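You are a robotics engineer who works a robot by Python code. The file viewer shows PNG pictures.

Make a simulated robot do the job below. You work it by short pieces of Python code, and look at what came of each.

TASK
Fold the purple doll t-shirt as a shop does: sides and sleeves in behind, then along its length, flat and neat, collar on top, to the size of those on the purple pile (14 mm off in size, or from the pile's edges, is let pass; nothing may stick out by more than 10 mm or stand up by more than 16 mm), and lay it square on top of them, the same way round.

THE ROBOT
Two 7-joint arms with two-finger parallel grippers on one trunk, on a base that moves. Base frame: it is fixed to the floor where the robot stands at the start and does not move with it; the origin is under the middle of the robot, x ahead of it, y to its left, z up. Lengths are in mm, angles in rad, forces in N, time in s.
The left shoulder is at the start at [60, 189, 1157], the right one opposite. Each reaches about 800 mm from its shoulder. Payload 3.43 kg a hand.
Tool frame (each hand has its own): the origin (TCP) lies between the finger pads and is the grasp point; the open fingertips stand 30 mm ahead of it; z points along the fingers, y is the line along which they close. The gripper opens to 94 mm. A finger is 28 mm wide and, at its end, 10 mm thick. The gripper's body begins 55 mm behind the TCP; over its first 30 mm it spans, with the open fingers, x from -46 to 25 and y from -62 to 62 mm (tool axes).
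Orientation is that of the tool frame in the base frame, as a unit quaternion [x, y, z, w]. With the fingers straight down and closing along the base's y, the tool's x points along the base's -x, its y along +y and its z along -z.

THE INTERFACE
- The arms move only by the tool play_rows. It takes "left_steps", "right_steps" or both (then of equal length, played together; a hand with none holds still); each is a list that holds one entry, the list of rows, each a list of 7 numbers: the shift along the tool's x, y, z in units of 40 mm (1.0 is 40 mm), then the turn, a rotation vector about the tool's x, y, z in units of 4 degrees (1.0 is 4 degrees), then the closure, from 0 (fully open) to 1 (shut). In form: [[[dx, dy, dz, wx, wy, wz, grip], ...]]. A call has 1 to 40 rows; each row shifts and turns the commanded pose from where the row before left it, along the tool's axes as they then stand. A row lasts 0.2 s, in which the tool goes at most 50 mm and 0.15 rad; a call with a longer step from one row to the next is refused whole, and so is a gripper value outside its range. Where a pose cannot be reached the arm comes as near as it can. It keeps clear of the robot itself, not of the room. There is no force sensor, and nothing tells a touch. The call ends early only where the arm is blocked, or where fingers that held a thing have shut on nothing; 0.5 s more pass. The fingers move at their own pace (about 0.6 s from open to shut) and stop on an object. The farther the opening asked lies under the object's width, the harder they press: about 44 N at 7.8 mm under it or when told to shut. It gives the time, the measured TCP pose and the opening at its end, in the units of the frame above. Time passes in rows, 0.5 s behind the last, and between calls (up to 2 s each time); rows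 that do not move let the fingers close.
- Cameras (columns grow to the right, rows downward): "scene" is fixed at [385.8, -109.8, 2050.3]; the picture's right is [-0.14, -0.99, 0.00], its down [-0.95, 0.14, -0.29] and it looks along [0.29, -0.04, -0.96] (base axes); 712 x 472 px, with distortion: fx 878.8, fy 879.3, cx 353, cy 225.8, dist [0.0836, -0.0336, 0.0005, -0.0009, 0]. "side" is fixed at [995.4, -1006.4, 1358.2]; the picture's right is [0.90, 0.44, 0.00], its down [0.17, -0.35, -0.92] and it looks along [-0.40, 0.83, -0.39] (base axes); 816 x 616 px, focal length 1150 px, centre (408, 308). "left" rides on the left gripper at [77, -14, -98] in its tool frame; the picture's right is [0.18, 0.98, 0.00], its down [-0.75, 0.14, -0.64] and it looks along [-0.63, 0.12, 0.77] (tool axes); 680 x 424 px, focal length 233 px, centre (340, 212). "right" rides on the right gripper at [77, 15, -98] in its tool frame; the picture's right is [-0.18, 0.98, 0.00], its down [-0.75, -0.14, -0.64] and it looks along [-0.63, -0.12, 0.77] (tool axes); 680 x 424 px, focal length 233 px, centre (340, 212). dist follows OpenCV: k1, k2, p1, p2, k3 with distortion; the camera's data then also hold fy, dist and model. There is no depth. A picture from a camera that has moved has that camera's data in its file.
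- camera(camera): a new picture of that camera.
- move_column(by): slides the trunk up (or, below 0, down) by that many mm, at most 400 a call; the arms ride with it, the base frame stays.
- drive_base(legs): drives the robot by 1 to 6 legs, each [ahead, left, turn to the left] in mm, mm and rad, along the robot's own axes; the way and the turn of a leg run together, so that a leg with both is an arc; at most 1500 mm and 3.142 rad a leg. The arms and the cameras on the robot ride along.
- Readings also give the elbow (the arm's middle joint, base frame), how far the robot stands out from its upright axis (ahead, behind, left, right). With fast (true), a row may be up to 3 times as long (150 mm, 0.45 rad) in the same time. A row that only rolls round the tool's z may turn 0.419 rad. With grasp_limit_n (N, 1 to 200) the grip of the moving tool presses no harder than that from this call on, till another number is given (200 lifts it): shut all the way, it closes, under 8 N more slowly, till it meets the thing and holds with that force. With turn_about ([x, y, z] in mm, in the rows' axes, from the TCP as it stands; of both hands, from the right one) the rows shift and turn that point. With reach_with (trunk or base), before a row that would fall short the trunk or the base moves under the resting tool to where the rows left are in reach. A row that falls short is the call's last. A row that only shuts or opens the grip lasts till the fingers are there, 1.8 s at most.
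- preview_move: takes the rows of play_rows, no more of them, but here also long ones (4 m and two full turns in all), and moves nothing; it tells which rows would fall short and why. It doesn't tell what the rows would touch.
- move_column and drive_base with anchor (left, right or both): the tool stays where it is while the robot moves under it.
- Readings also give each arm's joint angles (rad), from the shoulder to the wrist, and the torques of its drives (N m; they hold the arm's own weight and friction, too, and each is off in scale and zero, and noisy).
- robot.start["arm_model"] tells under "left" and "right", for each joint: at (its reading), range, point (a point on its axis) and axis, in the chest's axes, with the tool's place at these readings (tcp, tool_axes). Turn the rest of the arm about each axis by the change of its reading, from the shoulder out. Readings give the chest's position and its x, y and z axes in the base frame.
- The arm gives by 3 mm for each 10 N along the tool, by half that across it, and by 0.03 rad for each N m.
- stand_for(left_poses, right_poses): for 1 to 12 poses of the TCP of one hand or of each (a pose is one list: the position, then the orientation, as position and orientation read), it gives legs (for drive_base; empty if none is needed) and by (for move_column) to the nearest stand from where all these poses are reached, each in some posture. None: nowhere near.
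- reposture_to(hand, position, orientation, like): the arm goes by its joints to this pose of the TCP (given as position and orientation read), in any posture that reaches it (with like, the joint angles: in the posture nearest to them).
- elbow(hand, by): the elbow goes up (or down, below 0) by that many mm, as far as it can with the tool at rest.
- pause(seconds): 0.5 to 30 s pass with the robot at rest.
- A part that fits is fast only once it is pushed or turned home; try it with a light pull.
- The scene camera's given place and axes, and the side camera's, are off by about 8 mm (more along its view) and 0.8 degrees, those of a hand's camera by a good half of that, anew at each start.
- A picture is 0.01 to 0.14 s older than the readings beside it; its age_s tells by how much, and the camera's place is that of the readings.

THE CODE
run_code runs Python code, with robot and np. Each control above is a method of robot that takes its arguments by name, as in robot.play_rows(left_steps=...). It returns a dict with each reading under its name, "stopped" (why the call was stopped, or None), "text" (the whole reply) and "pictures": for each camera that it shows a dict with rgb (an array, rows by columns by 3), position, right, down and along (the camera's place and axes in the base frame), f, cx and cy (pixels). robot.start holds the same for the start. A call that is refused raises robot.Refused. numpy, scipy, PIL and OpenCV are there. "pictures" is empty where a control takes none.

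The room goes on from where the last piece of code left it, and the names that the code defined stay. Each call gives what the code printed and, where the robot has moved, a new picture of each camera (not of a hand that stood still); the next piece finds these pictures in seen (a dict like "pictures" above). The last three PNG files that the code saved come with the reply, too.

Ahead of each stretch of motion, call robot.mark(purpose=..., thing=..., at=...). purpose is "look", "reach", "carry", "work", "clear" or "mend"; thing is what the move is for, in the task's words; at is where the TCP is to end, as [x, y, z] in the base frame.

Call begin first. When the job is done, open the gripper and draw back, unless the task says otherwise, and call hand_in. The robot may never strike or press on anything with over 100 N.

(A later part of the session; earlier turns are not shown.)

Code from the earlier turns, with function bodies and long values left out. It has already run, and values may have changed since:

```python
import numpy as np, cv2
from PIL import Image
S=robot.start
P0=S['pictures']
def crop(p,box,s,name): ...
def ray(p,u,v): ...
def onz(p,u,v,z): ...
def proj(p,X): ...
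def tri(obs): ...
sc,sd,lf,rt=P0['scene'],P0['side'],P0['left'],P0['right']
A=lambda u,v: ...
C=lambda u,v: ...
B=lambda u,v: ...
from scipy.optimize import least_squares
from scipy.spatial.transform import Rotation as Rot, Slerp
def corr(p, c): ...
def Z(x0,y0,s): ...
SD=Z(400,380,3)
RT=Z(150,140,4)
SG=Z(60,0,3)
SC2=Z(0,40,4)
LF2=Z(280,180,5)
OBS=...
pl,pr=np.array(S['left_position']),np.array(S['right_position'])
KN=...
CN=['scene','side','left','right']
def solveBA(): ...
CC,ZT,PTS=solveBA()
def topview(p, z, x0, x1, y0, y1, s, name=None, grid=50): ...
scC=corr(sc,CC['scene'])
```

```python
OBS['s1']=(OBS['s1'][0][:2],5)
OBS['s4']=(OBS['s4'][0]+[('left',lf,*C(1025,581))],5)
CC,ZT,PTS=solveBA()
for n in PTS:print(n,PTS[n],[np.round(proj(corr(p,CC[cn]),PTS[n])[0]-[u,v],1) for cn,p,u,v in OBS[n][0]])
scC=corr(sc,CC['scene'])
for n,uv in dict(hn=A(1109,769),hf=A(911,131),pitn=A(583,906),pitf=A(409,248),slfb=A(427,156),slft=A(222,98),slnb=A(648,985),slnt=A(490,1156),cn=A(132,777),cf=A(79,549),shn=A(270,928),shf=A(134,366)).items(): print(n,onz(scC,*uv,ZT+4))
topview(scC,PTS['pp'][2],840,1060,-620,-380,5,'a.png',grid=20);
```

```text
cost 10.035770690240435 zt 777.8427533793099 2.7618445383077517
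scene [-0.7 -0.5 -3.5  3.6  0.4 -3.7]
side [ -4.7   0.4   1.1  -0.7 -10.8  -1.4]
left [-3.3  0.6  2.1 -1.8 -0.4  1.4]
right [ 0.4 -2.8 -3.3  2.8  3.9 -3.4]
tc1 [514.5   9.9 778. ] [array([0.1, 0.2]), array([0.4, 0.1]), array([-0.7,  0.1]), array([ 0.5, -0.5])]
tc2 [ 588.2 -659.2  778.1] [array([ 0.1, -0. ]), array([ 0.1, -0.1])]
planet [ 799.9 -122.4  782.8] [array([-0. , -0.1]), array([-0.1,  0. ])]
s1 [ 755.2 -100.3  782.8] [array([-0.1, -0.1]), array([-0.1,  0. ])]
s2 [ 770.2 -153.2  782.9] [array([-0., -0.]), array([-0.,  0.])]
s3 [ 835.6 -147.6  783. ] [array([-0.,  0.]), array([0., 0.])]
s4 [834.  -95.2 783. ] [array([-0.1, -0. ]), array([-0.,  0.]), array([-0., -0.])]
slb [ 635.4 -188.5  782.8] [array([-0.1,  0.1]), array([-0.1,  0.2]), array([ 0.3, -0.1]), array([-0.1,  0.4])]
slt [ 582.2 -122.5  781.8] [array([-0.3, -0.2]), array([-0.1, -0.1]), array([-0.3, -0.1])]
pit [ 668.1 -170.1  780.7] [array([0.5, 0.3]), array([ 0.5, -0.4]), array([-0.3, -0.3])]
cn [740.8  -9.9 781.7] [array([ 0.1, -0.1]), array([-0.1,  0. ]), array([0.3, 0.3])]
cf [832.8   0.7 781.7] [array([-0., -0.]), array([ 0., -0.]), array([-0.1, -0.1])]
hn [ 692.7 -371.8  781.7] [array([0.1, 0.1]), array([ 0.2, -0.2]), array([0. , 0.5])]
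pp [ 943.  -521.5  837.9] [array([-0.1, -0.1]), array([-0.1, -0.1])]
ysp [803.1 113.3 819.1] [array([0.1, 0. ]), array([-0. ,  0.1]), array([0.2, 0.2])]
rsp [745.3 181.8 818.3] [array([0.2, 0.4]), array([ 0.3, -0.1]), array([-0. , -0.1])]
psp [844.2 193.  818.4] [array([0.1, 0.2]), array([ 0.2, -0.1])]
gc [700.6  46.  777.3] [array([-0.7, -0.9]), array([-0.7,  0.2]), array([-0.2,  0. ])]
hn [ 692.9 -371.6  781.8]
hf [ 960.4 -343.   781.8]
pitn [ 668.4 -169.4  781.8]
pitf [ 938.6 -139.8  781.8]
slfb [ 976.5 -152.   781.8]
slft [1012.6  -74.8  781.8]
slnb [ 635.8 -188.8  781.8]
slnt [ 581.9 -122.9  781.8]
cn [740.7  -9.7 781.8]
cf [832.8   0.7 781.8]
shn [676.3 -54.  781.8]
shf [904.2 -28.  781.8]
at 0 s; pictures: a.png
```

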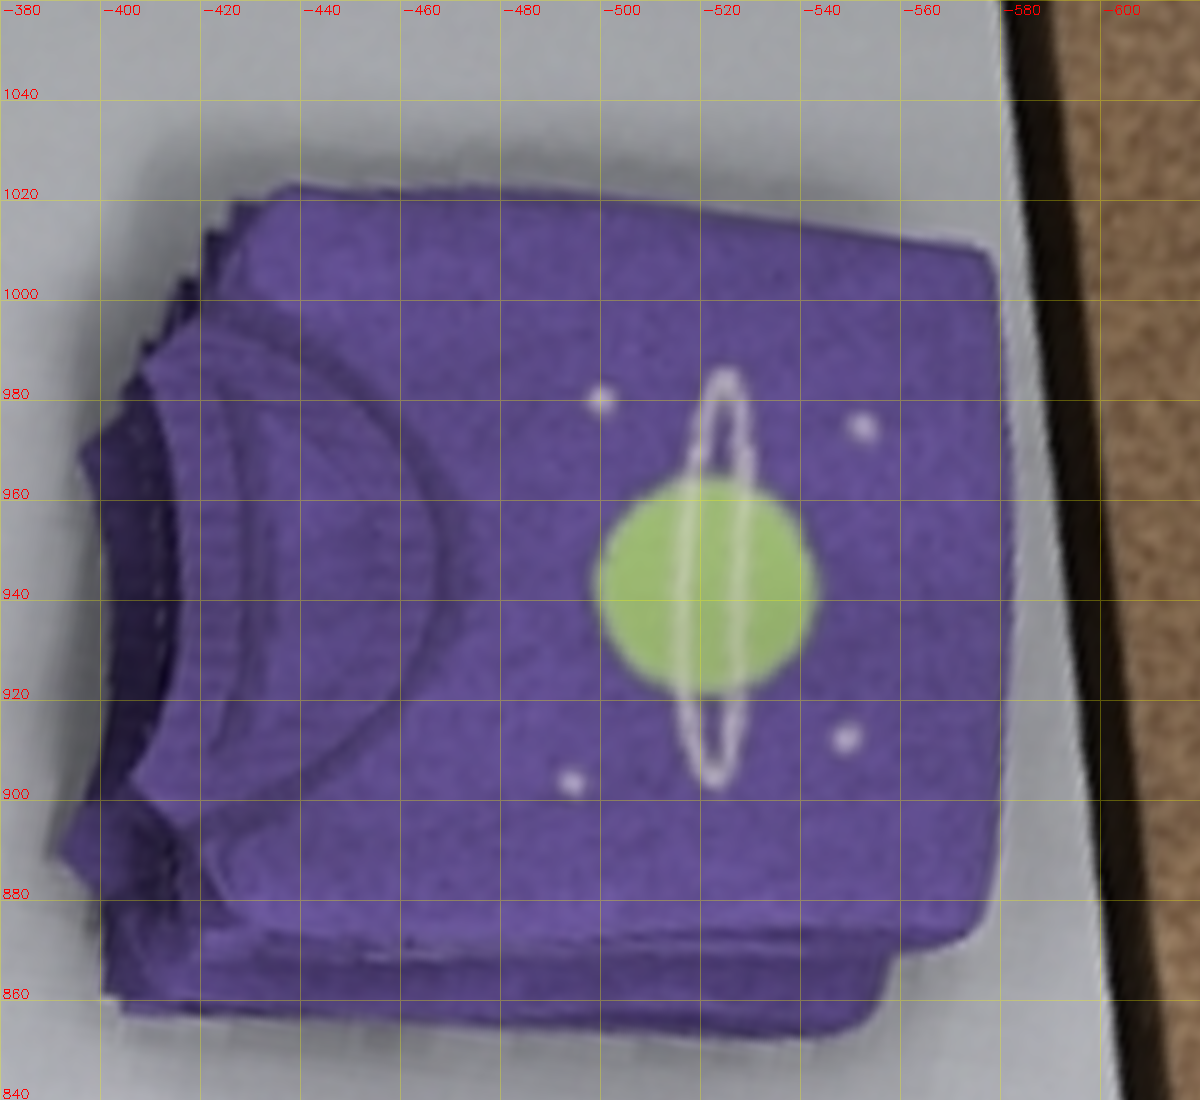

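```python
sdC=corr(sd,CC['side']);lfC=corr(lf,CC['left']);rtC=corr(rt,CC['right'])
TH=np.arctan2(PTS['tc2'][0]-PTS['tc1'][0],-(PTS['tc2'][1]-PTS['tc1'][1]));print('table angle',np.degrees(TH))
RT_=Rot.from_euler('z',TH);O_T=np.array([PTS['tc1'][0],PTS['tc1'][1],0])
toT=lambda p:RT_.inv().apply(np.array(p,float)-O_T)
toB=lambda p:RT_.apply(np.array(p,float))+O_T
im=Image.fromarray(sd['rgb']).crop((0,0,330,616)).resize((660,1232),Image.BICUBIC)
Image.fromarray((255*(np.array(im)/255.)**.6).astype(np.uint8)).save('a.png')
for z in (100,150,200,250,300): print(z,onz(sdC,104,558,z),onz(sdC,262,606,z),onz(sdC,115,578,z),onz(sdC,75,614,z))
print('left leg foot',toT(onz(rtC,396,88,0)),toT(onz(lfC,320,77,0)),toT(onz(scC,297,434,0)))
print('right leg foot',toT(onz(rtC,252,131,0)),toT(onz(rtC,264,130,0)),toT(onz(lfC,163,66,0)),toT(onz(lfC,177,68,0)),toT(onz(scC,560,360,0)),toT(onz(scC,581,360,0)))
print('stool feet',toT(onz(rtC,217,121,0)),toT(onz(lfC,117,36,0)),toT(onz(scC,661,385,0)),toT(onz(lfC,170,110,0)))
print('far left corner',toT(onz(scC,178.5,65,ZT)))
for n,uv in dict(hn=A(1109,769),hf=A(911,131),pitn=A(583,906),pitf=A(409,248),slfb=A(427,156),slft=A(222,98),slnb=A(648,985),slnt=A(490,1156),cn=A(132,777),cf=A(79,549),shn=A(270,928),shf=A(134,366)).items(): print(n,toT(onz(scC,*uv,ZT+4)))
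print('pile planet',toT(PTS['pp']), 'robot',toT([0,0,0]))
crop(rt,(100,40,520,260),3,'b.png')
```

```text
table angle 6.279233570104017
100 [-302.3  323.9  100. ] [ 36.4 334.6 100. ] [-244.4  285.   100. ] [-239.6  174.4  100. ]
150 [-250.9  271.   150. ] [ 74.4 281.2 150. ] [-195.3  233.6  150. ] [-190.7  127.4  150. ]
200 [-199.5  218.   200. ] [112.3 227.9 200. ] [-146.2  182.2  200. ] [-141.8   80.4  200. ]
250 [-148.1  165.1  250. ] [150.3 174.5 250. ] [-97.1 130.8 250. ] [-92.8  33.4 250. ]
300 [-96.7 112.1 300. ] [188.2 121.1 300. ] [-48.   79.4 300. ] [-43.9 -13.6 300. ]
left leg foot [ 37.3 -16.3   0. ] [ 32.8 -22.6   0. ] [ 31.9 -20.5   0. ]
right leg foot [  25.7 -715.8    0. ] [  38.1 -657.4    0. ] [  43.1 -715.5    0. ] [  46.2 -656.7    0. ] [  44.5 -651.5    0. ] [  32.8 -698.5    0. ]
stool feet [ -64.5 -850.     0. ] [ -51.9 -861.6    0. ] [ -65.  -856.2    0. ] [ 232.1 -756.     0. ]
far left corner [575.   -0.4 777.8]
hn [ 135.5 -398.7  781.8]
hf [ 404.6 -399.6  781.8]
pitn [ 133.3 -195.1  781.8]
pitf [ 405.1 -195.2  781.8]
slfb [ 441.5 -211.5  781.8]
slft [ 485.8 -138.7  781.8]
slnb [  98.8 -210.8  781.8]
slnt [  52.4 -139.4  781.8]
cn [222.6 -44.3 781.8]
cf [315.3 -44.  781.8]
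shn [153.8 -81.2 781.8]
shf [383.2 -80.3 781.8]
pile planet [ 367.8 -575.1  837.9] robot [-512.5   46.4    0. ]
at 0 s; pictures: a.png, b.png
```

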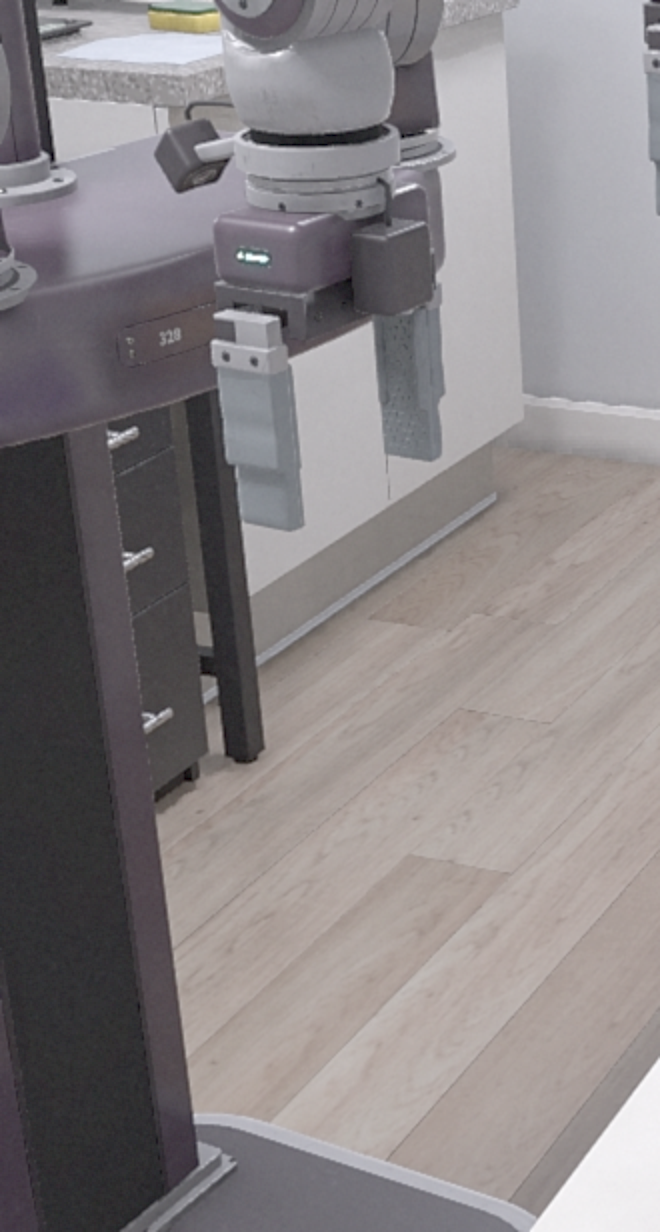

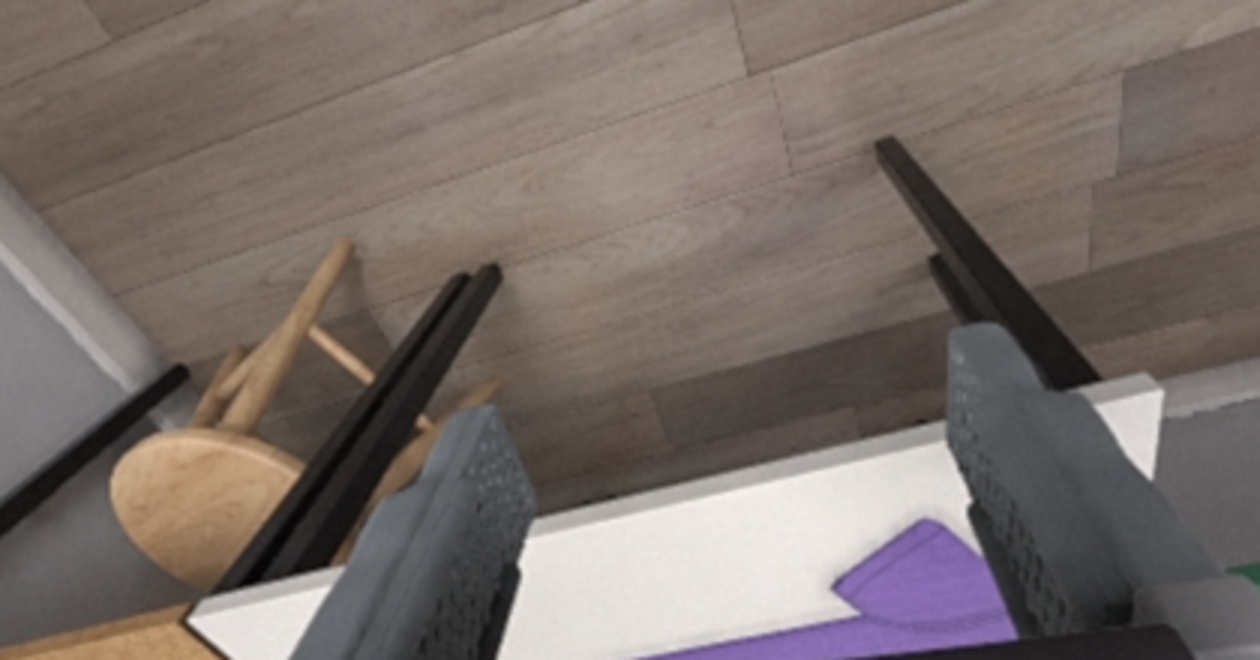

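```python
AM=S['arm_model']
def fk(h,q,full=False):
    m=AM[h];R=np.eye(3);t=np.zeros(3);pts=[]
    for i in range(7):
        a=np.array(m['axis'][i]);p=np.array(m['point'][i]);pts.append(R@p+t)
        Ri=Rot.from_rotvec(a/np.linalg.norm(a)*(q[i]-m['at'][i])).as_matrix()
        t=t+R@(p-Ri@p);R=R@Ri
    T=np.array(m['tool_axes']).T
    if full:return R@np.array(m['tcp'])+t,R@T,np.array(pts)
    return R@np.array(m['tcp'])+t,R@T
def ik(h,p,Rm,q0):
    lo,hi=np.array(AM[h]['range']).T
    q0=np.clip(q0,lo+1e-3,hi-1e-3)
    def f(q):
        a,b=fk(h,q);return np.r_[a-p,300*Rot.from_matrix(b.T@Rm).as_rotvec(),0.5*(q-q0),2*(q[2]-0.3*q[3])]
    s=least_squares(f,q0,bounds=(lo,hi),max_nfev=40)
    return s.x,np.linalg.norm(s.fun[:6])
def ori(cam_deg,tilt=0):
    """table frame: fingers down, tool x (camera side) at azimuth cam_deg; tilt (deg) about tool x: + swings the fingers toward tool -y"""
    c=np.radians(cam_deg);x=np.array([np.cos(c),np.sin(c),0]);z=np.array([0,0,-1.]);y=np.cross(z,x)
    return Rot.from_matrix(np.stack([x,y,z],1))*Rot.from_euler('x',tilt,degrees=True)
def oL(f): return ori(90,-f)   # f: fingers point forward (+X) by f deg
def oR(f): return ori(-90,f)
print(oL(20).apply([0,0,1]),oR(20).apply([0,0,1]))
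def chk(h,tips,stand,zs):
    q=np.array(AM[h]['at']);out=[]
    for (X,Y,H),R in tips:
        tcp=np.array([X,Y,ZT+H])-R.apply([0,0,30])
        rr=Rot.from_euler('z',-stand[2],degrees=True)
        p=rr.apply(tcp-[stand[0],stand[1],zs])
        q,e=ik(h,p,(rr*R).as_matrix(),q);out.append((X,Y,H,round(e),np.round(q,2).tolist()))
    return out
Lp=[((80,-142,0),oL(0)),((70,-142,200),oL(0)),((60,-142,410),oL(0)),((60,-142,410),oL(15)),((200,-142,300),oL(15)),((410,-142,80),oL(20)),((250,-142,5),oL(40))]
Rp=[((155,-383,0),oR(0)),((70,-383,120),oR(0)),((60,-383,330),oR(0)),((60,-383,330),oR(15)),((200,-383,220),oR(15)),((375,-383,15),oR(20)),((320,-383,5),oR(40))]
for zs in (1230,1290):
  for st in ((-230,-300,0),):
    print(zs,st)
    for o in chk('left',Lp,st,zs):print('L',o)
    for o in chk('right',Rp,st,zs):print('R',o)
```

```text
[ 0.3  0.  -0.9] [ 0.3  0.  -0.9]
1230 (-230, -300, 0)
L (80, -142, 0, 0, [-0.12, 1.0, 0.57, 1.85, 0.0, -0.27, -1.45])
L (70, -142, 200, 0, [-0.13, 0.17, 0.62, 2.18, -0.0, 0.17, -1.44])
L (60, -142, 410, 0, [-0.14, -0.14, 0.02, 2.3, -0.0, 0.96, -1.44])
L (60, -142, 410, 0, [-0.18, -0.31, -0.01, 2.51, -0.07, 0.7, -1.34])
L (200, -142, 300, 0, [-0.1, 0.05, 0.54, 1.92, -0.07, 0.38, -1.41])
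L (410, -142, 80, 0, [-0.06, 1.18, 0.3, 1.0, -0.07, 0.32, -1.45])
L (250, -142, 5, 0, [-0.12, 1.19, 0.52, 1.66, 0.09, -0.93, -1.54])
R (155, -383, 0, 0, [-0.31, 1.17, 0.24, 1.73, -0.62, -0.0, -0.64])
R (70, -383, 120, 0, [-0.41, 0.45, 0.72, 1.97, -0.55, -0.0, -0.6])
R (60, -383, 330, 44, [-0.32, 0.21, -0.17, 2.57, -2.86, -0.51, 1.65])
R (60, -383, 330, 48, [-0.34, -0.1, 0.19, 2.57, -2.86, -0.2, 1.63])
R (200, -383, 220, 0, [-0.33, 0.39, 0.4, 1.98, -0.6, 0.15, -0.66])
R (375, -383, 15, 0, [-0.22, 1.32, 0.28, 1.01, -0.38, 0.2, -0.98])
R (320, -383, 5, 0, [-0.3, 1.25, 0.43, 1.41, 0.32, -0.64, -1.6])
1290 (-230, -300, 0)
L (80, -142, 0, 0, [-0.12, 1.23, 0.52, 1.69, 0.0, -0.3, -1.45])
L (70, -142, 200, 0, [-0.13, 0.43, 0.62, 2.14, 0.01, -0.04, -1.45])
L (60, -142, 410, 0, [-0.13, -0.31, 0.52, 2.15, -0.0, 0.79, -1.44])
L (60, -142, 410, 0, [-0.18, -0.31, 0.25, 2.52, -0.11, 0.43, -1.29])
L (200, -142, 300, 0, [-0.1, 0.2, 0.57, 1.94, -0.15, 0.17, -1.32])
L (410, -142, 80, 0, [-0.06, 1.39, 0.25, 0.86, -0.07, 0.29, -1.44])
L (250, -142, 5, 0, [-0.12, 1.41, 0.47, 1.48, 0.09, -0.92, -1.54])
R (155, -383, 0, 0, [-0.31, 1.31, 0.35, 1.49, -0.6, -0.0, -0.66])
R (70, -383, 120, 0, [-0.41, 0.77, 0.58, 1.96, -0.01, -0.16, -1.15])
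R (60, -383, 330, 0, [-0.43, -0.07, 0.6, 2.13, 0.0, 0.47, -1.15])
R (60, -383, 330, 0, [-0.55, -0.27, 0.74, 2.26, -0.64, 0.23, -0.41])
R (200, -383, 220, 0, [-0.33, 0.41, 0.7, 1.76, -1.27, 0.09, 0.01])
R (375, -383, 15, 0, [-0.22, 1.56, 0.22, 0.82, -0.35, 0.22, -1.02])
R (320, -383, 5, 0, [-0.3, 1.47, 0.37, 1.22, 0.33, -0.63, -1.61])
at 0 s; pictures: none, as the robot has not moved
```

```python
LAST=dict(S)
def upd(r):
    LAST.update({k:v for k,v in r.items() if k!='pictures'})
    if r.get('stopped'):print('STOPPED',r['stopped'])
    return r
def pose(h): return np.array(LAST[h+'_position'],float),Rot.from_quat(LAST[h+'_orientation'])
def tipT(h):
    p,R=pose(h);t=toT(p+R.apply([0,0,30]));t[2]-=ZT;return t
def show():
    for h in('left','right'):
        p,R=pose(h)
        print(h,'tip',tipT(h),'z',np.round((RT_.inv()*R).apply([0,0,1]),3).tolist(),'x',np.round((RT_.inv()*R).apply([1,0,0]),3).tolist(),'open',LAST[h+'_opening'],'q',LAST[h+'_joint angles'],'tq',LAST[h+'_joint torques'])
    print('base',LAST['robot x, y, heading'],'chest',LAST['chest position'],'t',LAST['clock'])
def leg_to(XT,YT,headT=0):
    x,y,hd=LAST['robot x, y, heading'];tgt=toB([XT,YT,0]);phi=TH+np.radians(headT)-hd
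    d=Rot.from_euler('z',-hd-phi/2).apply(tgt-[x,y,0])/np.sinc(phi/2/np.pi)
    return [round(float(d[0]),1),round(float(d[1]),1),round(float(phi),4)]
leg=leg_to(-235,-295);print(leg)
robot.mark(purpose='reach',thing='purple doll t-shirt',at=toB([85,-142,ZT+33]).tolist())
r=upd(robot.drive_base(legs=[leg]));print(r['text'])
r=upd(robot.move_column(by=120));show()
```

```text
[297.1, -327.2, 0.1096]
clock: 2.8
left_position: [710.1, -212.5, 1112.4]
left_orientation: [-0.054, 0.999, 0.001, -0.004]
left_opening: 94.1
left_joint angles: [-0.363, 0.272, 0.096, 1.819, 0.002, 0.963, 0.365]
left_joint torques: [-0.42, -8.41, -7.45, -4.77, 0.03, 0.04, -0.04]
left_elbow: [479.1, -152.2, 1446.1]
right_position: [685.6, -490.0, 1028.7]
right_orientation: [-0.052, 0.999, 0.0, 0.003]
right_opening: 94.1
right_joint angles: [0.094, 0.152, 0.271, 2.159, 0.002, 0.557, -0.094]
right_joint torques: [-0.29, -7.53, -6.96, -3.48, 0.0, 0.02, 0.02]
right_elbow: [511.1, -492.9, 1444.9]
trunk travel left (down, up): [-729.0, 261.0]
robot x, y, heading: [312.8, -309.6, 0.104]
stands out: [460.0, 260.0, 270.0, 280.0]
chest position: [311.1, -311.6, 1157.0]
chest axes: [[0.9945, 0.1052, -0.0002], [-0.1052, 0.9945, -0.0008], [0.0001, 0.0008, 1.0]]
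left tip [ 172.  -244.5  423.4] z [-0.01, 0.001, -1.0] x [-1.0, 0.002, 0.01] open 94.1 q [-0.363, 0.283, 0.08, 1.826, 0.002, 0.962, 0.365] tq [-0.16, -9.27, -7.26, -4.06, 0.07, 0.11, 0.03]
right tip [ 117.5 -517.4  339.5] z [0.004, -0.0, -1.0] x [-1.0, 0.006, -0.004] open 94.1 q [0.096, 0.147, 0.284, 2.15, 0.0, 0.555, -0.094] tq [-0.75, -8.22, -7.33, -3.11, 0.01, 0.03, 0.02]
base [312.8, -309.7, 0.104] chest [313.2, -313.1, 1276.9] t 4.7
at 5 s; pictures: scene, right, left, side
```

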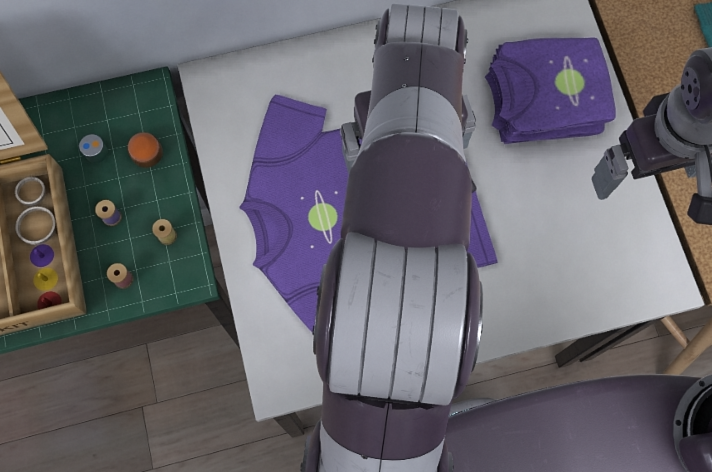

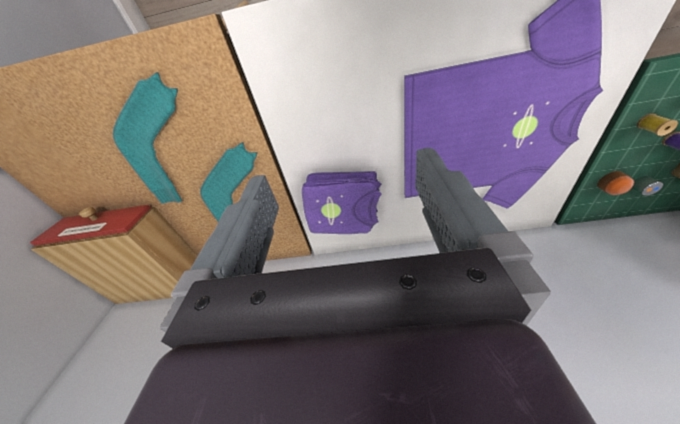

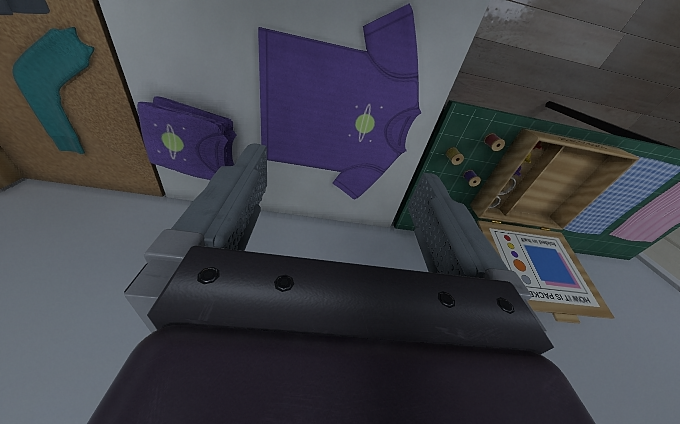

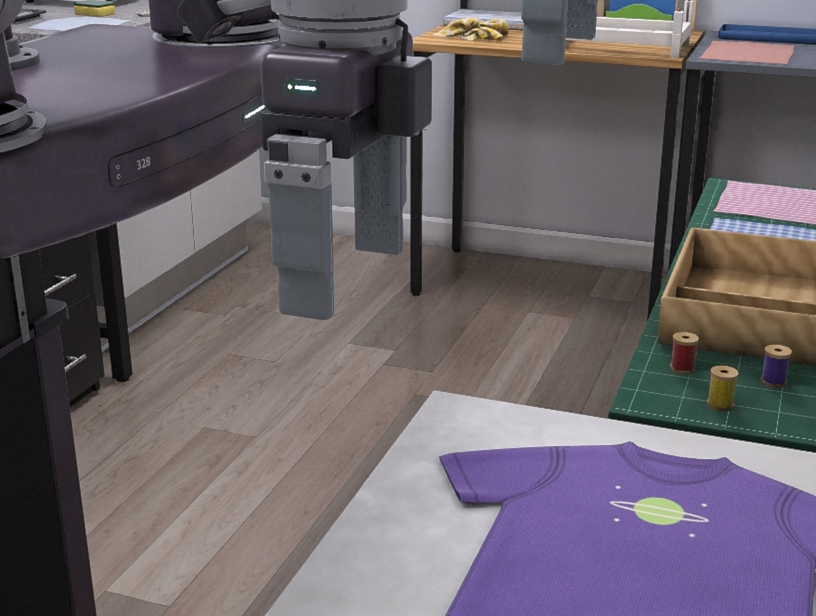

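```python
P1=dict(seen)
def cam(n,p=None):
    return corr(seen[n] if p is None else p,CC[n])
def topT(p,H,x0,x1,y0,y1,s,name=None,grid=50,marks=(),gain=1):
    xs=x1-(np.arange(int((x1-x0)*s))+.5)/s; ys=y1-(np.arange(int((y1-y0)*s))+.5)/s
    XX,YY=np.meshgrid(xs,ys,indexing='ij')
    W=toB(np.stack([XX.ravel(),YY.ravel(),np.full(XX.size,ZT+H)],1))
    uv=proj(p,W);uv[(W-p['position'])@p['along']<10]=-100
    uv=uv.reshape(*XX.shape,2).astype(np.float32)
    im=cv2.remap(np.ascontiguousarray(p['rgb']),uv[...,0],uv[...,1],cv2.INTER_CUBIC)
    im=np.clip(im*float(gain),0,255).astype(np.uint8)
    if grid:
        ov=im.copy()
        for x in range(int(np.ceil(x0/grid)*grid),int(x1)+1,grid):
            r=int((x1-x)*s);cv2.line(ov,(0,r),(im.shape[1],r),(255,255,0),1)
            for o in(im,ov):cv2.putText(o,str(x),(2,r-2),0,.45,(255,0,0),1)
        for y in range(int(np.ceil(y0/grid)*grid),int(y1)+1,grid):
            c=int((y1-y)*s);cv2.line(ov,(c,0),(c,im.shape[0]),(255,255,0),1)
            for o in(im,ov):cv2.putText(o,str(y),(c+2,14),0,.45,(255,0,0),1)
        im=cv2.addWeighted(im,.72,ov,.28,0)
    for m in marks: cv2.circle(im,(int((y1-m[1])*s),int((x1-m[0])*s)),3,(0,255,0),-1)
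    if name: Image.fromarray(im).save(name)
    return im
SH0=np.array([[135.5,-398.7],[404.6,-399.6],[405.1,-195.2],[441.5,-211.5],[485.8,-138.7],[383.2,-80.3],[315.3,-44],[222.6,-44.3],[153.8,-81.2],[52.4,-139.4],[98.8,-210.8],[133.3,-195.1]])
topT(cam('left'),4,20,520,-680,20,1.8,'a.png',marks=SH0,gain=1.6)
topT(cam('right'),4,20,520,-680,20,1.8,'b.png',marks=SH0)
crop(seen['right'],(290,160,400,245),10,'c.png')
```

```text
at 5 s; pictures: a.png, b.png, c.png
```

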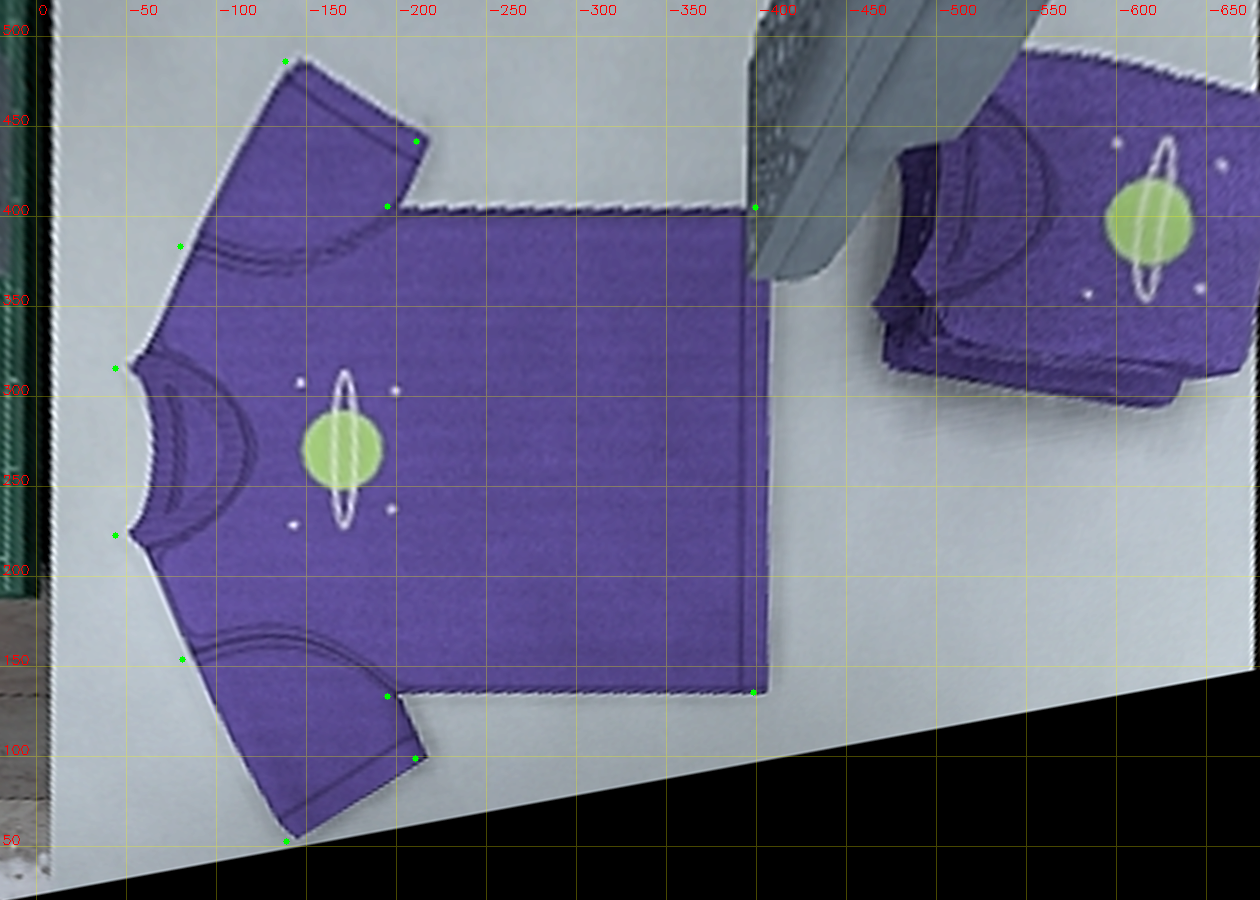

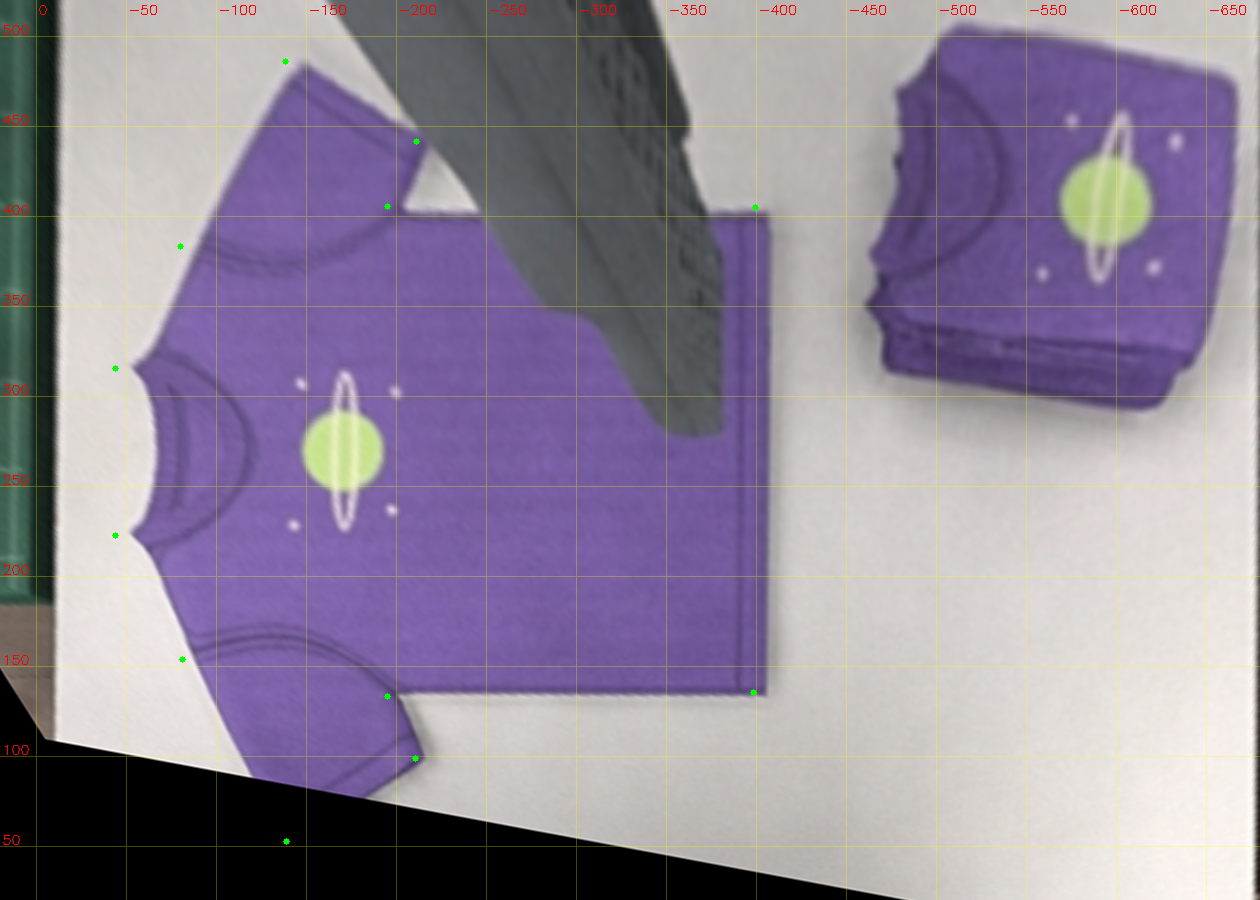

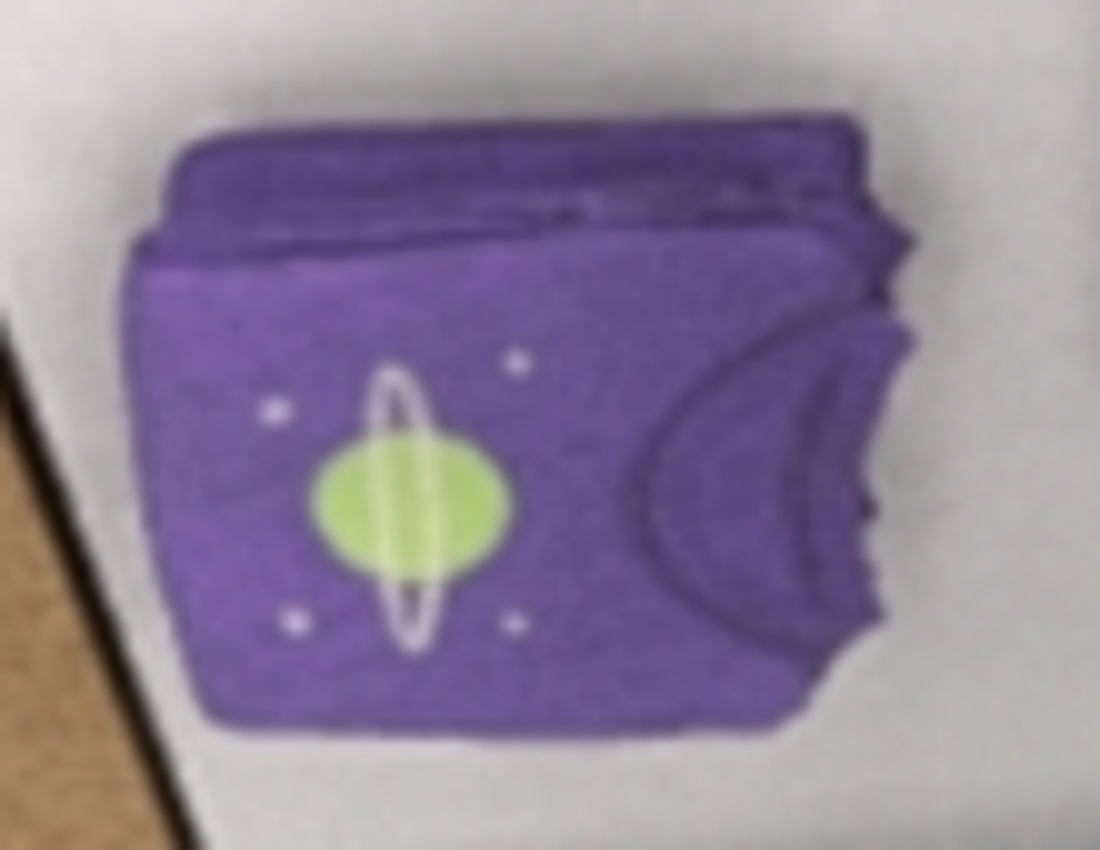

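```python
OFF=RT_.apply([0,-7.5,0]); O_T=O_T+OFF
def cam(n,p=None):
    q=corr(seen[n] if p is None else p,CC[n])
    if n in('scene','side'): q['position']=q['position']+OFF
    return q
CMD={}
def sync(hs=('left','right')):
    for h in hs:
        p,R=pose(h);CMD[h]=[p,R,CMD[h][2] if h in CMD else 94.]
sync()
def W(tip,R,w):
    """fingertip centre in table frame (X,Y,height), orientation in table frame, opening -> base TCP pose"""
    Rb=RT_*R
    return [toB([tip[0],tip[1],ZT+tip[2]])-Rb.apply([0,0,30]),Rb,float(w)]
def cur(h):
    p,R,w=CMD[h];t=toT(p+R.apply([0,0,30]));t[2]-=ZT;return t,RT_.inv()*R,w
def rows(h,wps):
    p,R,_=CMD[h];out=[]
    for p2,R2,w in wps:
        d=R.inv().apply(p2-p)/40;a=np.degrees((R.inv()*R2).as_rotvec())/4
        out.append([*map(float,d),*map(float,a),float(np.clip(1-w/94.,0,1))]);p,R=p2,R2
    return out
def seg(a,b,n,ease=True):
    """a,b = (tip,R,w) in table frame; n waypoints after a"""
    sl=Slerp([0,1],Rot.concatenate([a[1],b[1]]));out=[]
    for i in range(1,n+1):
        t=i/n
        if ease:t=0.5*t+0.5*(3*t*t-2*t**3)
        out.append((np.array(a[0],float)*(1-t)+np.array(b[0],float)*t,sl(t),a[2]*(1-t)+b[2]*t))
    return out
def mk(L,R):
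    kw={};ws={}
    for h,x in(('left',L),('right',R)):
        if x is not None:
            ws[h]=[W(*k) for k in x];kw[h+'_steps']=[rows(h,ws[h])]
    return kw,ws
def prev(L=None,R=None):
    kw,_=mk(L,R);r=robot.preview_move(**kw);print(r['text']);return r
def play(L=None,R=None,**o):
    kw,ws=mk(L,R);r=upd(robot.play_rows(**kw,**o))
    for h in ws:
        CMD[h]=ws[h][-1];p,Rm=pose(h)
        print(h,'meas-cmd',RT_.inv().apply(p-CMD[h][0]),'ang',np.degrees(RT_.inv().apply((Rm*CMD[h][1].inv()).as_rotvec())))
    return r
L=seg(cur('left'),([86,-140,45],oL(0),36),16);R=seg(cur('right'),([157,-383,45],oR(0),32),16)
prev(L,R)
```

```text
every row is in reach
at 5 s; pictures: scene, side
```

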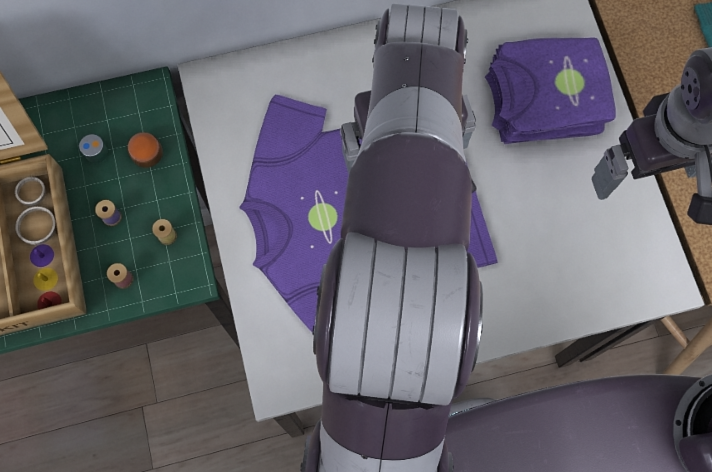

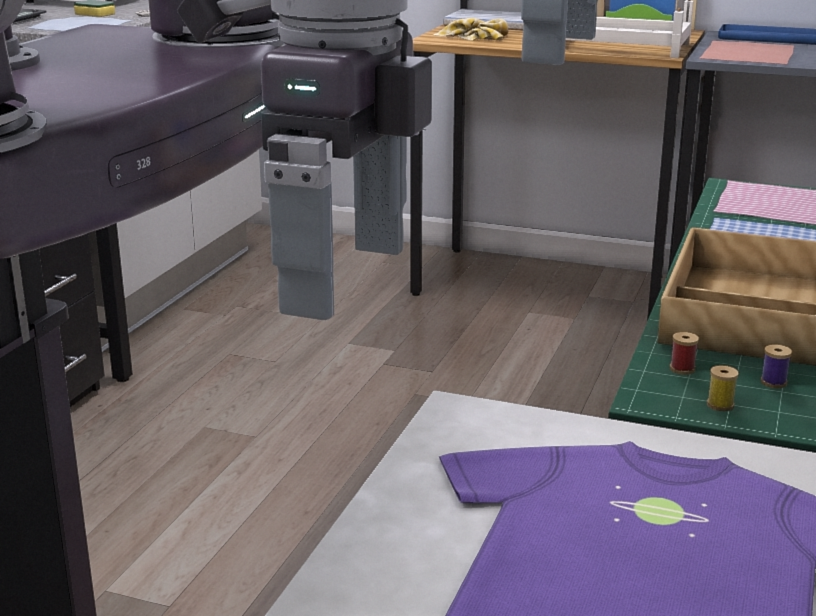

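```python
robot.mark(purpose='reach',thing="t-shirt's near sleeve and hem corner",at=toB([86,-140,ZT+33]).tolist())
r=play(L,R);show()
```

```text
left meas-cmd [-1.   1.9  1.2] ang [-0.  -0.  -0.1]
right meas-cmd [-1.6  0.9  2.2] ang [ 0.2 -0.1 -0.1]
left tip [  85.  -138.1   46.2] z [0.0, 0.0, -1.0] x [0.002, 1.0, 0.0] open 35.0 q [-0.134, 0.915, 0.702, 1.728, -0.002, -0.204, -1.433] tq [0.3, -10.13, -4.76, 0.38, 0.01, 0.04, -0.02]
right tip [ 155.4 -381.9   47.2] z [0.002, 0.004, -1.0] x [-0.002, -1.0, -0.004] open 31.1 q [-0.288, 1.033, 0.503, 1.552, 0.042, 0.049, -1.326] tq [-1.16, -12.62, -6.97, -1.09, 0.03, 0.02, 0.06]
base [312.8, -309.7, 0.104] chest [313.6, -312.3, 1276.9] t 9.4
at 9 s; pictures: scene, right, left, side
```

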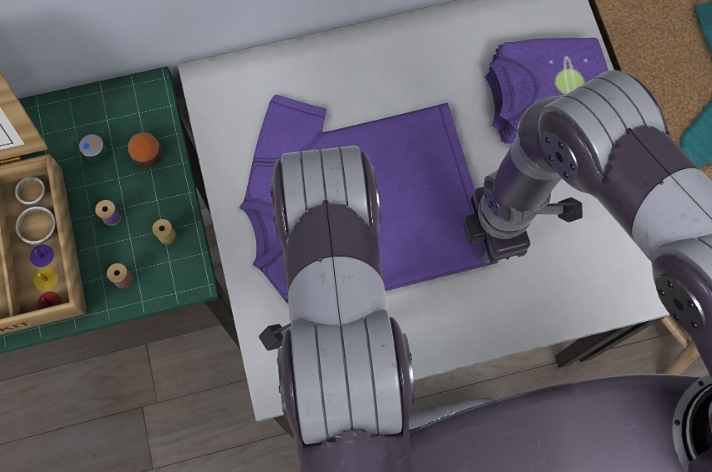

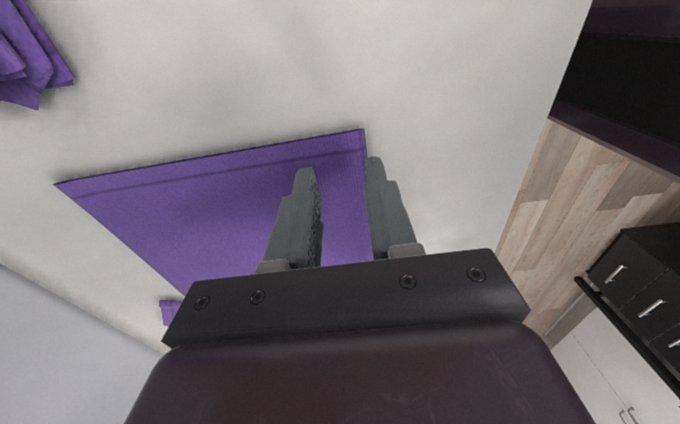

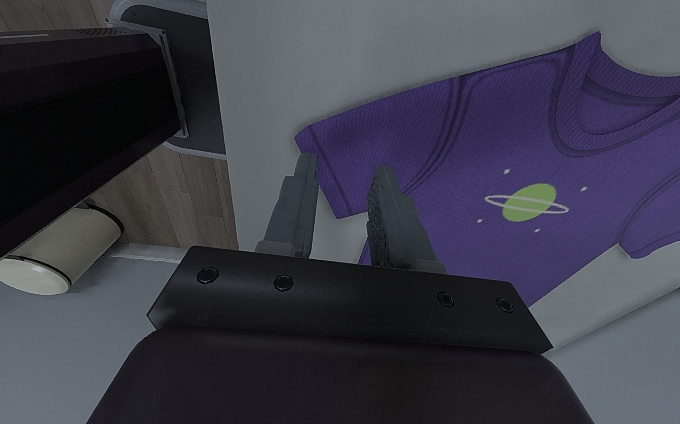

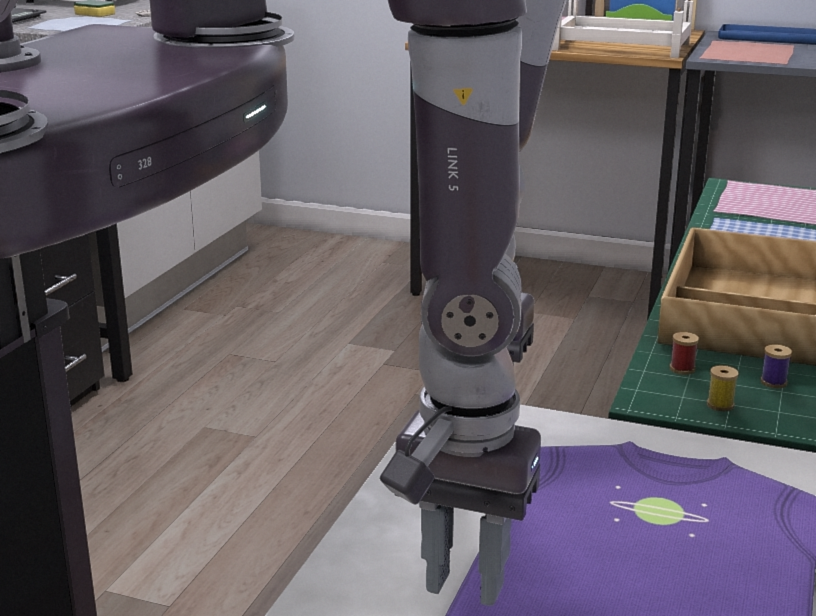

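```python
P2=dict(seen)
def cropg(p,box,s,name,g=1.):
    im=Image.fromarray(p['rgb']).crop(box); im=im.resize((im.width*s,im.height*s),Image.BICUBIC)
    Image.fromarray((255*(np.array(im)/255.)**g).astype(np.uint8)).save(name)
cropg(P2['left'],(270,20,680,270),3,'a.png',.65)
cropg(P2['right'],(270,110,420,220),8,'b.png',.8)
cropg(P2['right'],(0,0,160,210),6,'c.png',.7)
np.set_printoptions(precision=1,suppress=True)
for h,PP in(('left',P2),('right',P2)):
    p,R=pose(h);w=LAST[h+'_opening']
    for sy in(-1,1):
        print(h,sy,[proj(cam(h),p+R.apply([sx*13,sy*(w/2+d),30]))[0] for sx in(1,-1) for d in(0,10)])
```

```text
left -1 [array([320.1, 149.9]), array([302.9, 146.9]), array([314.9, 186.5]), array([299.5, 184.1])]
left 1 [array([378. , 159.9]), array([393.9, 162.7]), array([366.9, 194.6]), array([381.2, 196.8])]
right -1 [array([310.3, 169.8]), array([294.8, 172.3]), array([319.9, 202.5]), array([306. , 204.5])]
right 1 [array([359.9, 161.7]), array([376.4, 159.1]), array([364.6, 196. ]), array([379.5, 193.8])]
at 9 s; pictures: a.png, b.png, c.png
```

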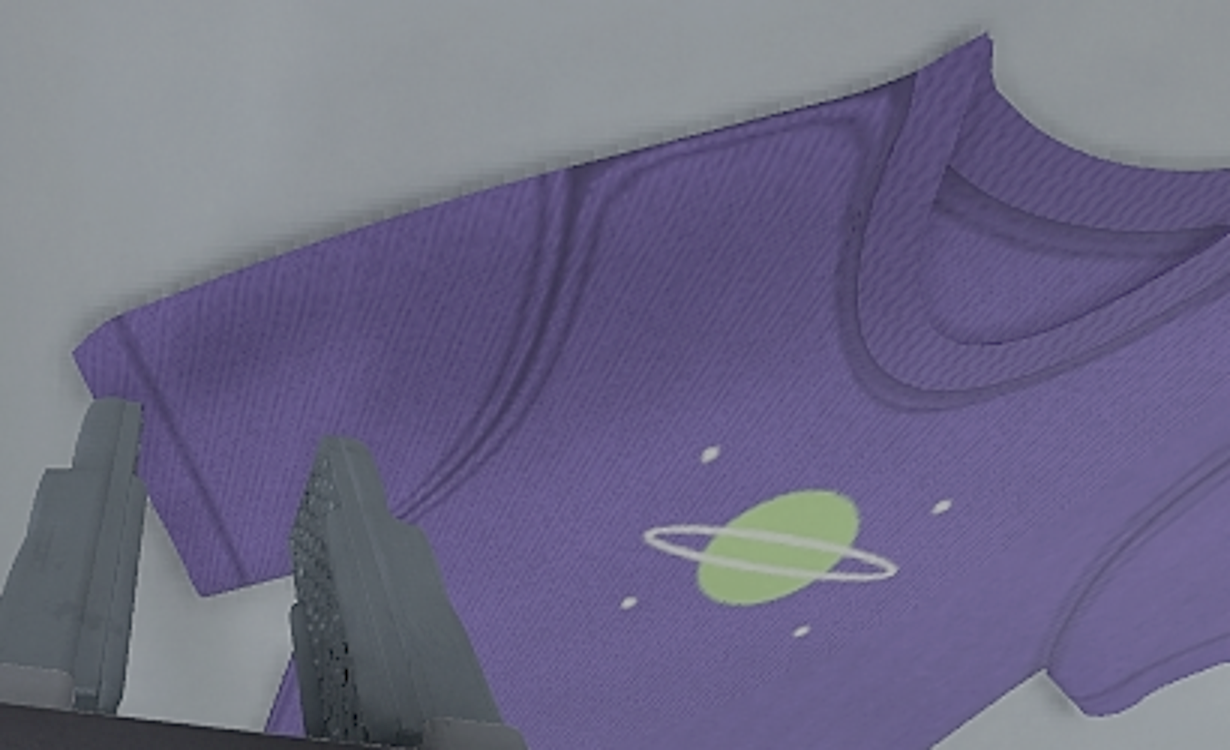

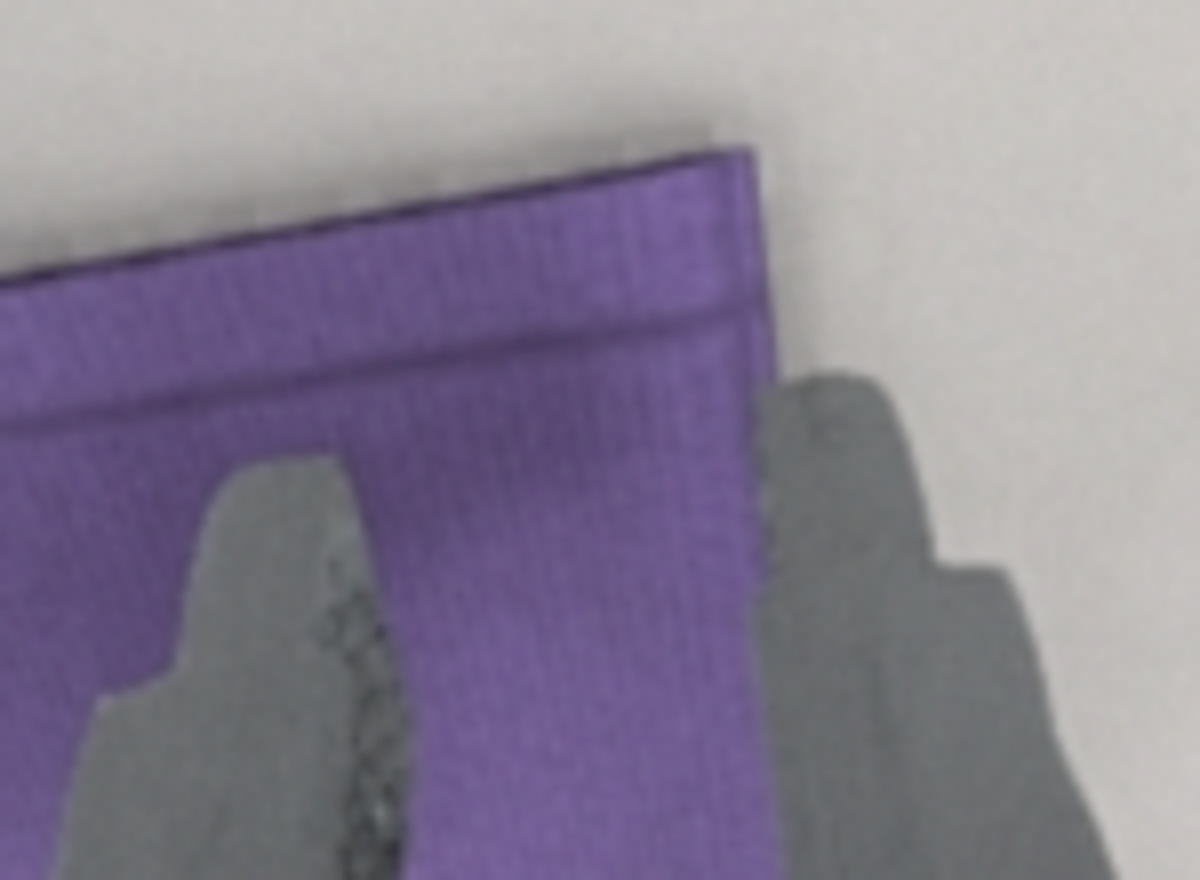

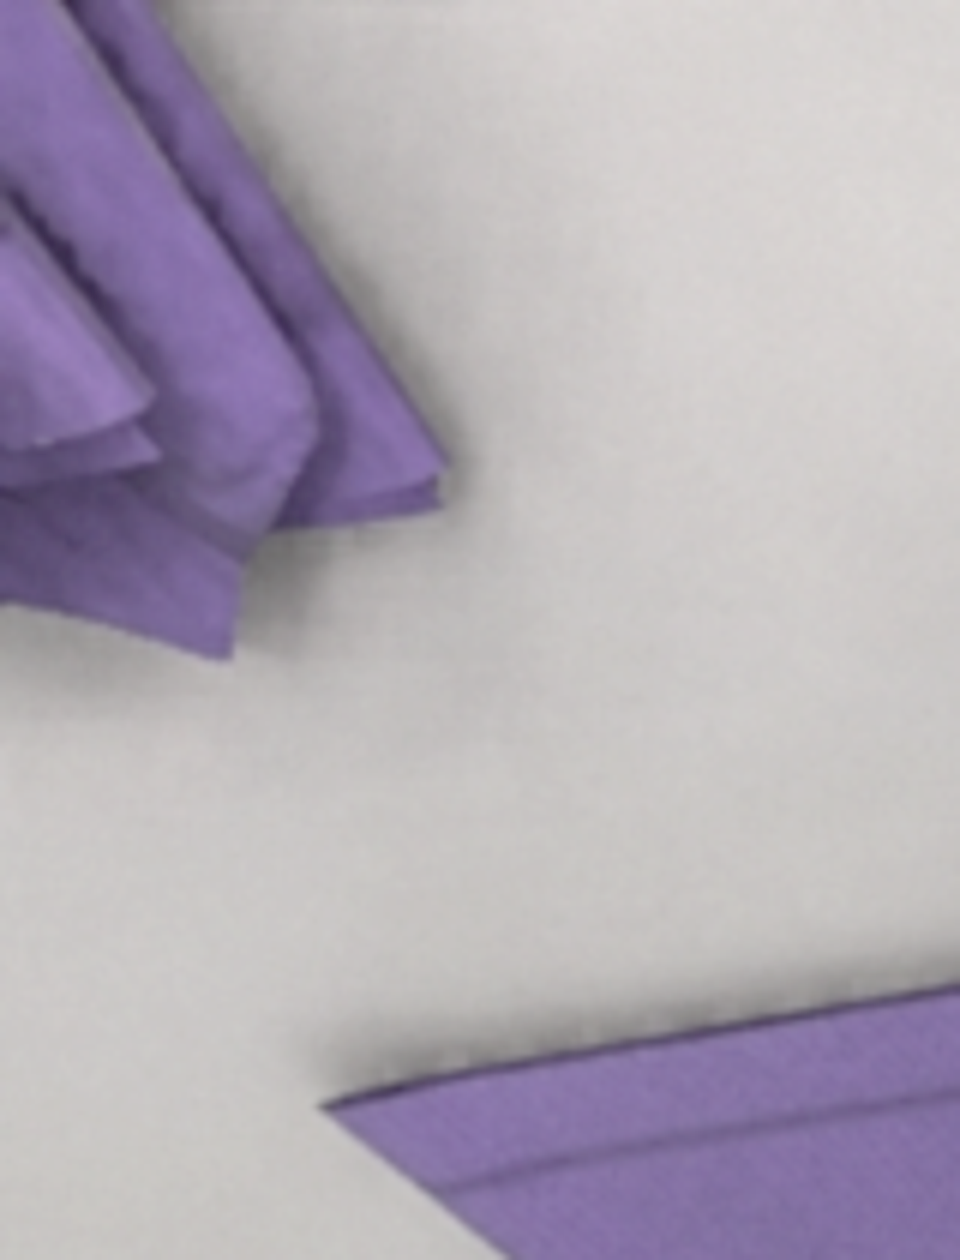

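```python
def strip(items,name):
    ims=[]
    for p,box,s,g in items:
        im=Image.fromarray(p['rgb']).crop(box); im=im.resize((im.width*s,im.height*s),Image.BICUBIC)
        ims.append((255*(np.array(im)/255.)**g).astype(np.uint8))
    n=int(np.ceil(len(ims)/2));hh=max(i.shape[0] for i in ims);ww=max(i.shape[1] for i in ims)
    out=np.zeros((hh*n,ww*2,3),np.uint8)
    for k,i in enumerate(ims): out[(k//2)*hh:(k//2)*hh+i.shape[0],(k%2)*ww:(k%2)*ww+i.shape[1]]=i
    Image.fromarray(out).save(name)
strip([(P0['left'],(230,130,290,190),10,.6),(P0['left'],(400,160,460,220),10,.6),(P0['right'],(230,160,290,220),10,.8),(P0['right'],(400,135,460,195),10,.8)],'a.png')
cropg(P1['left'],(245,0,435,205),6,'b.png',.7)
cropg(P1['right'],(395,0,615,215),5,'c.png',.9)
```

```text
at 9 s; pictures: a.png, b.png, c.png
```

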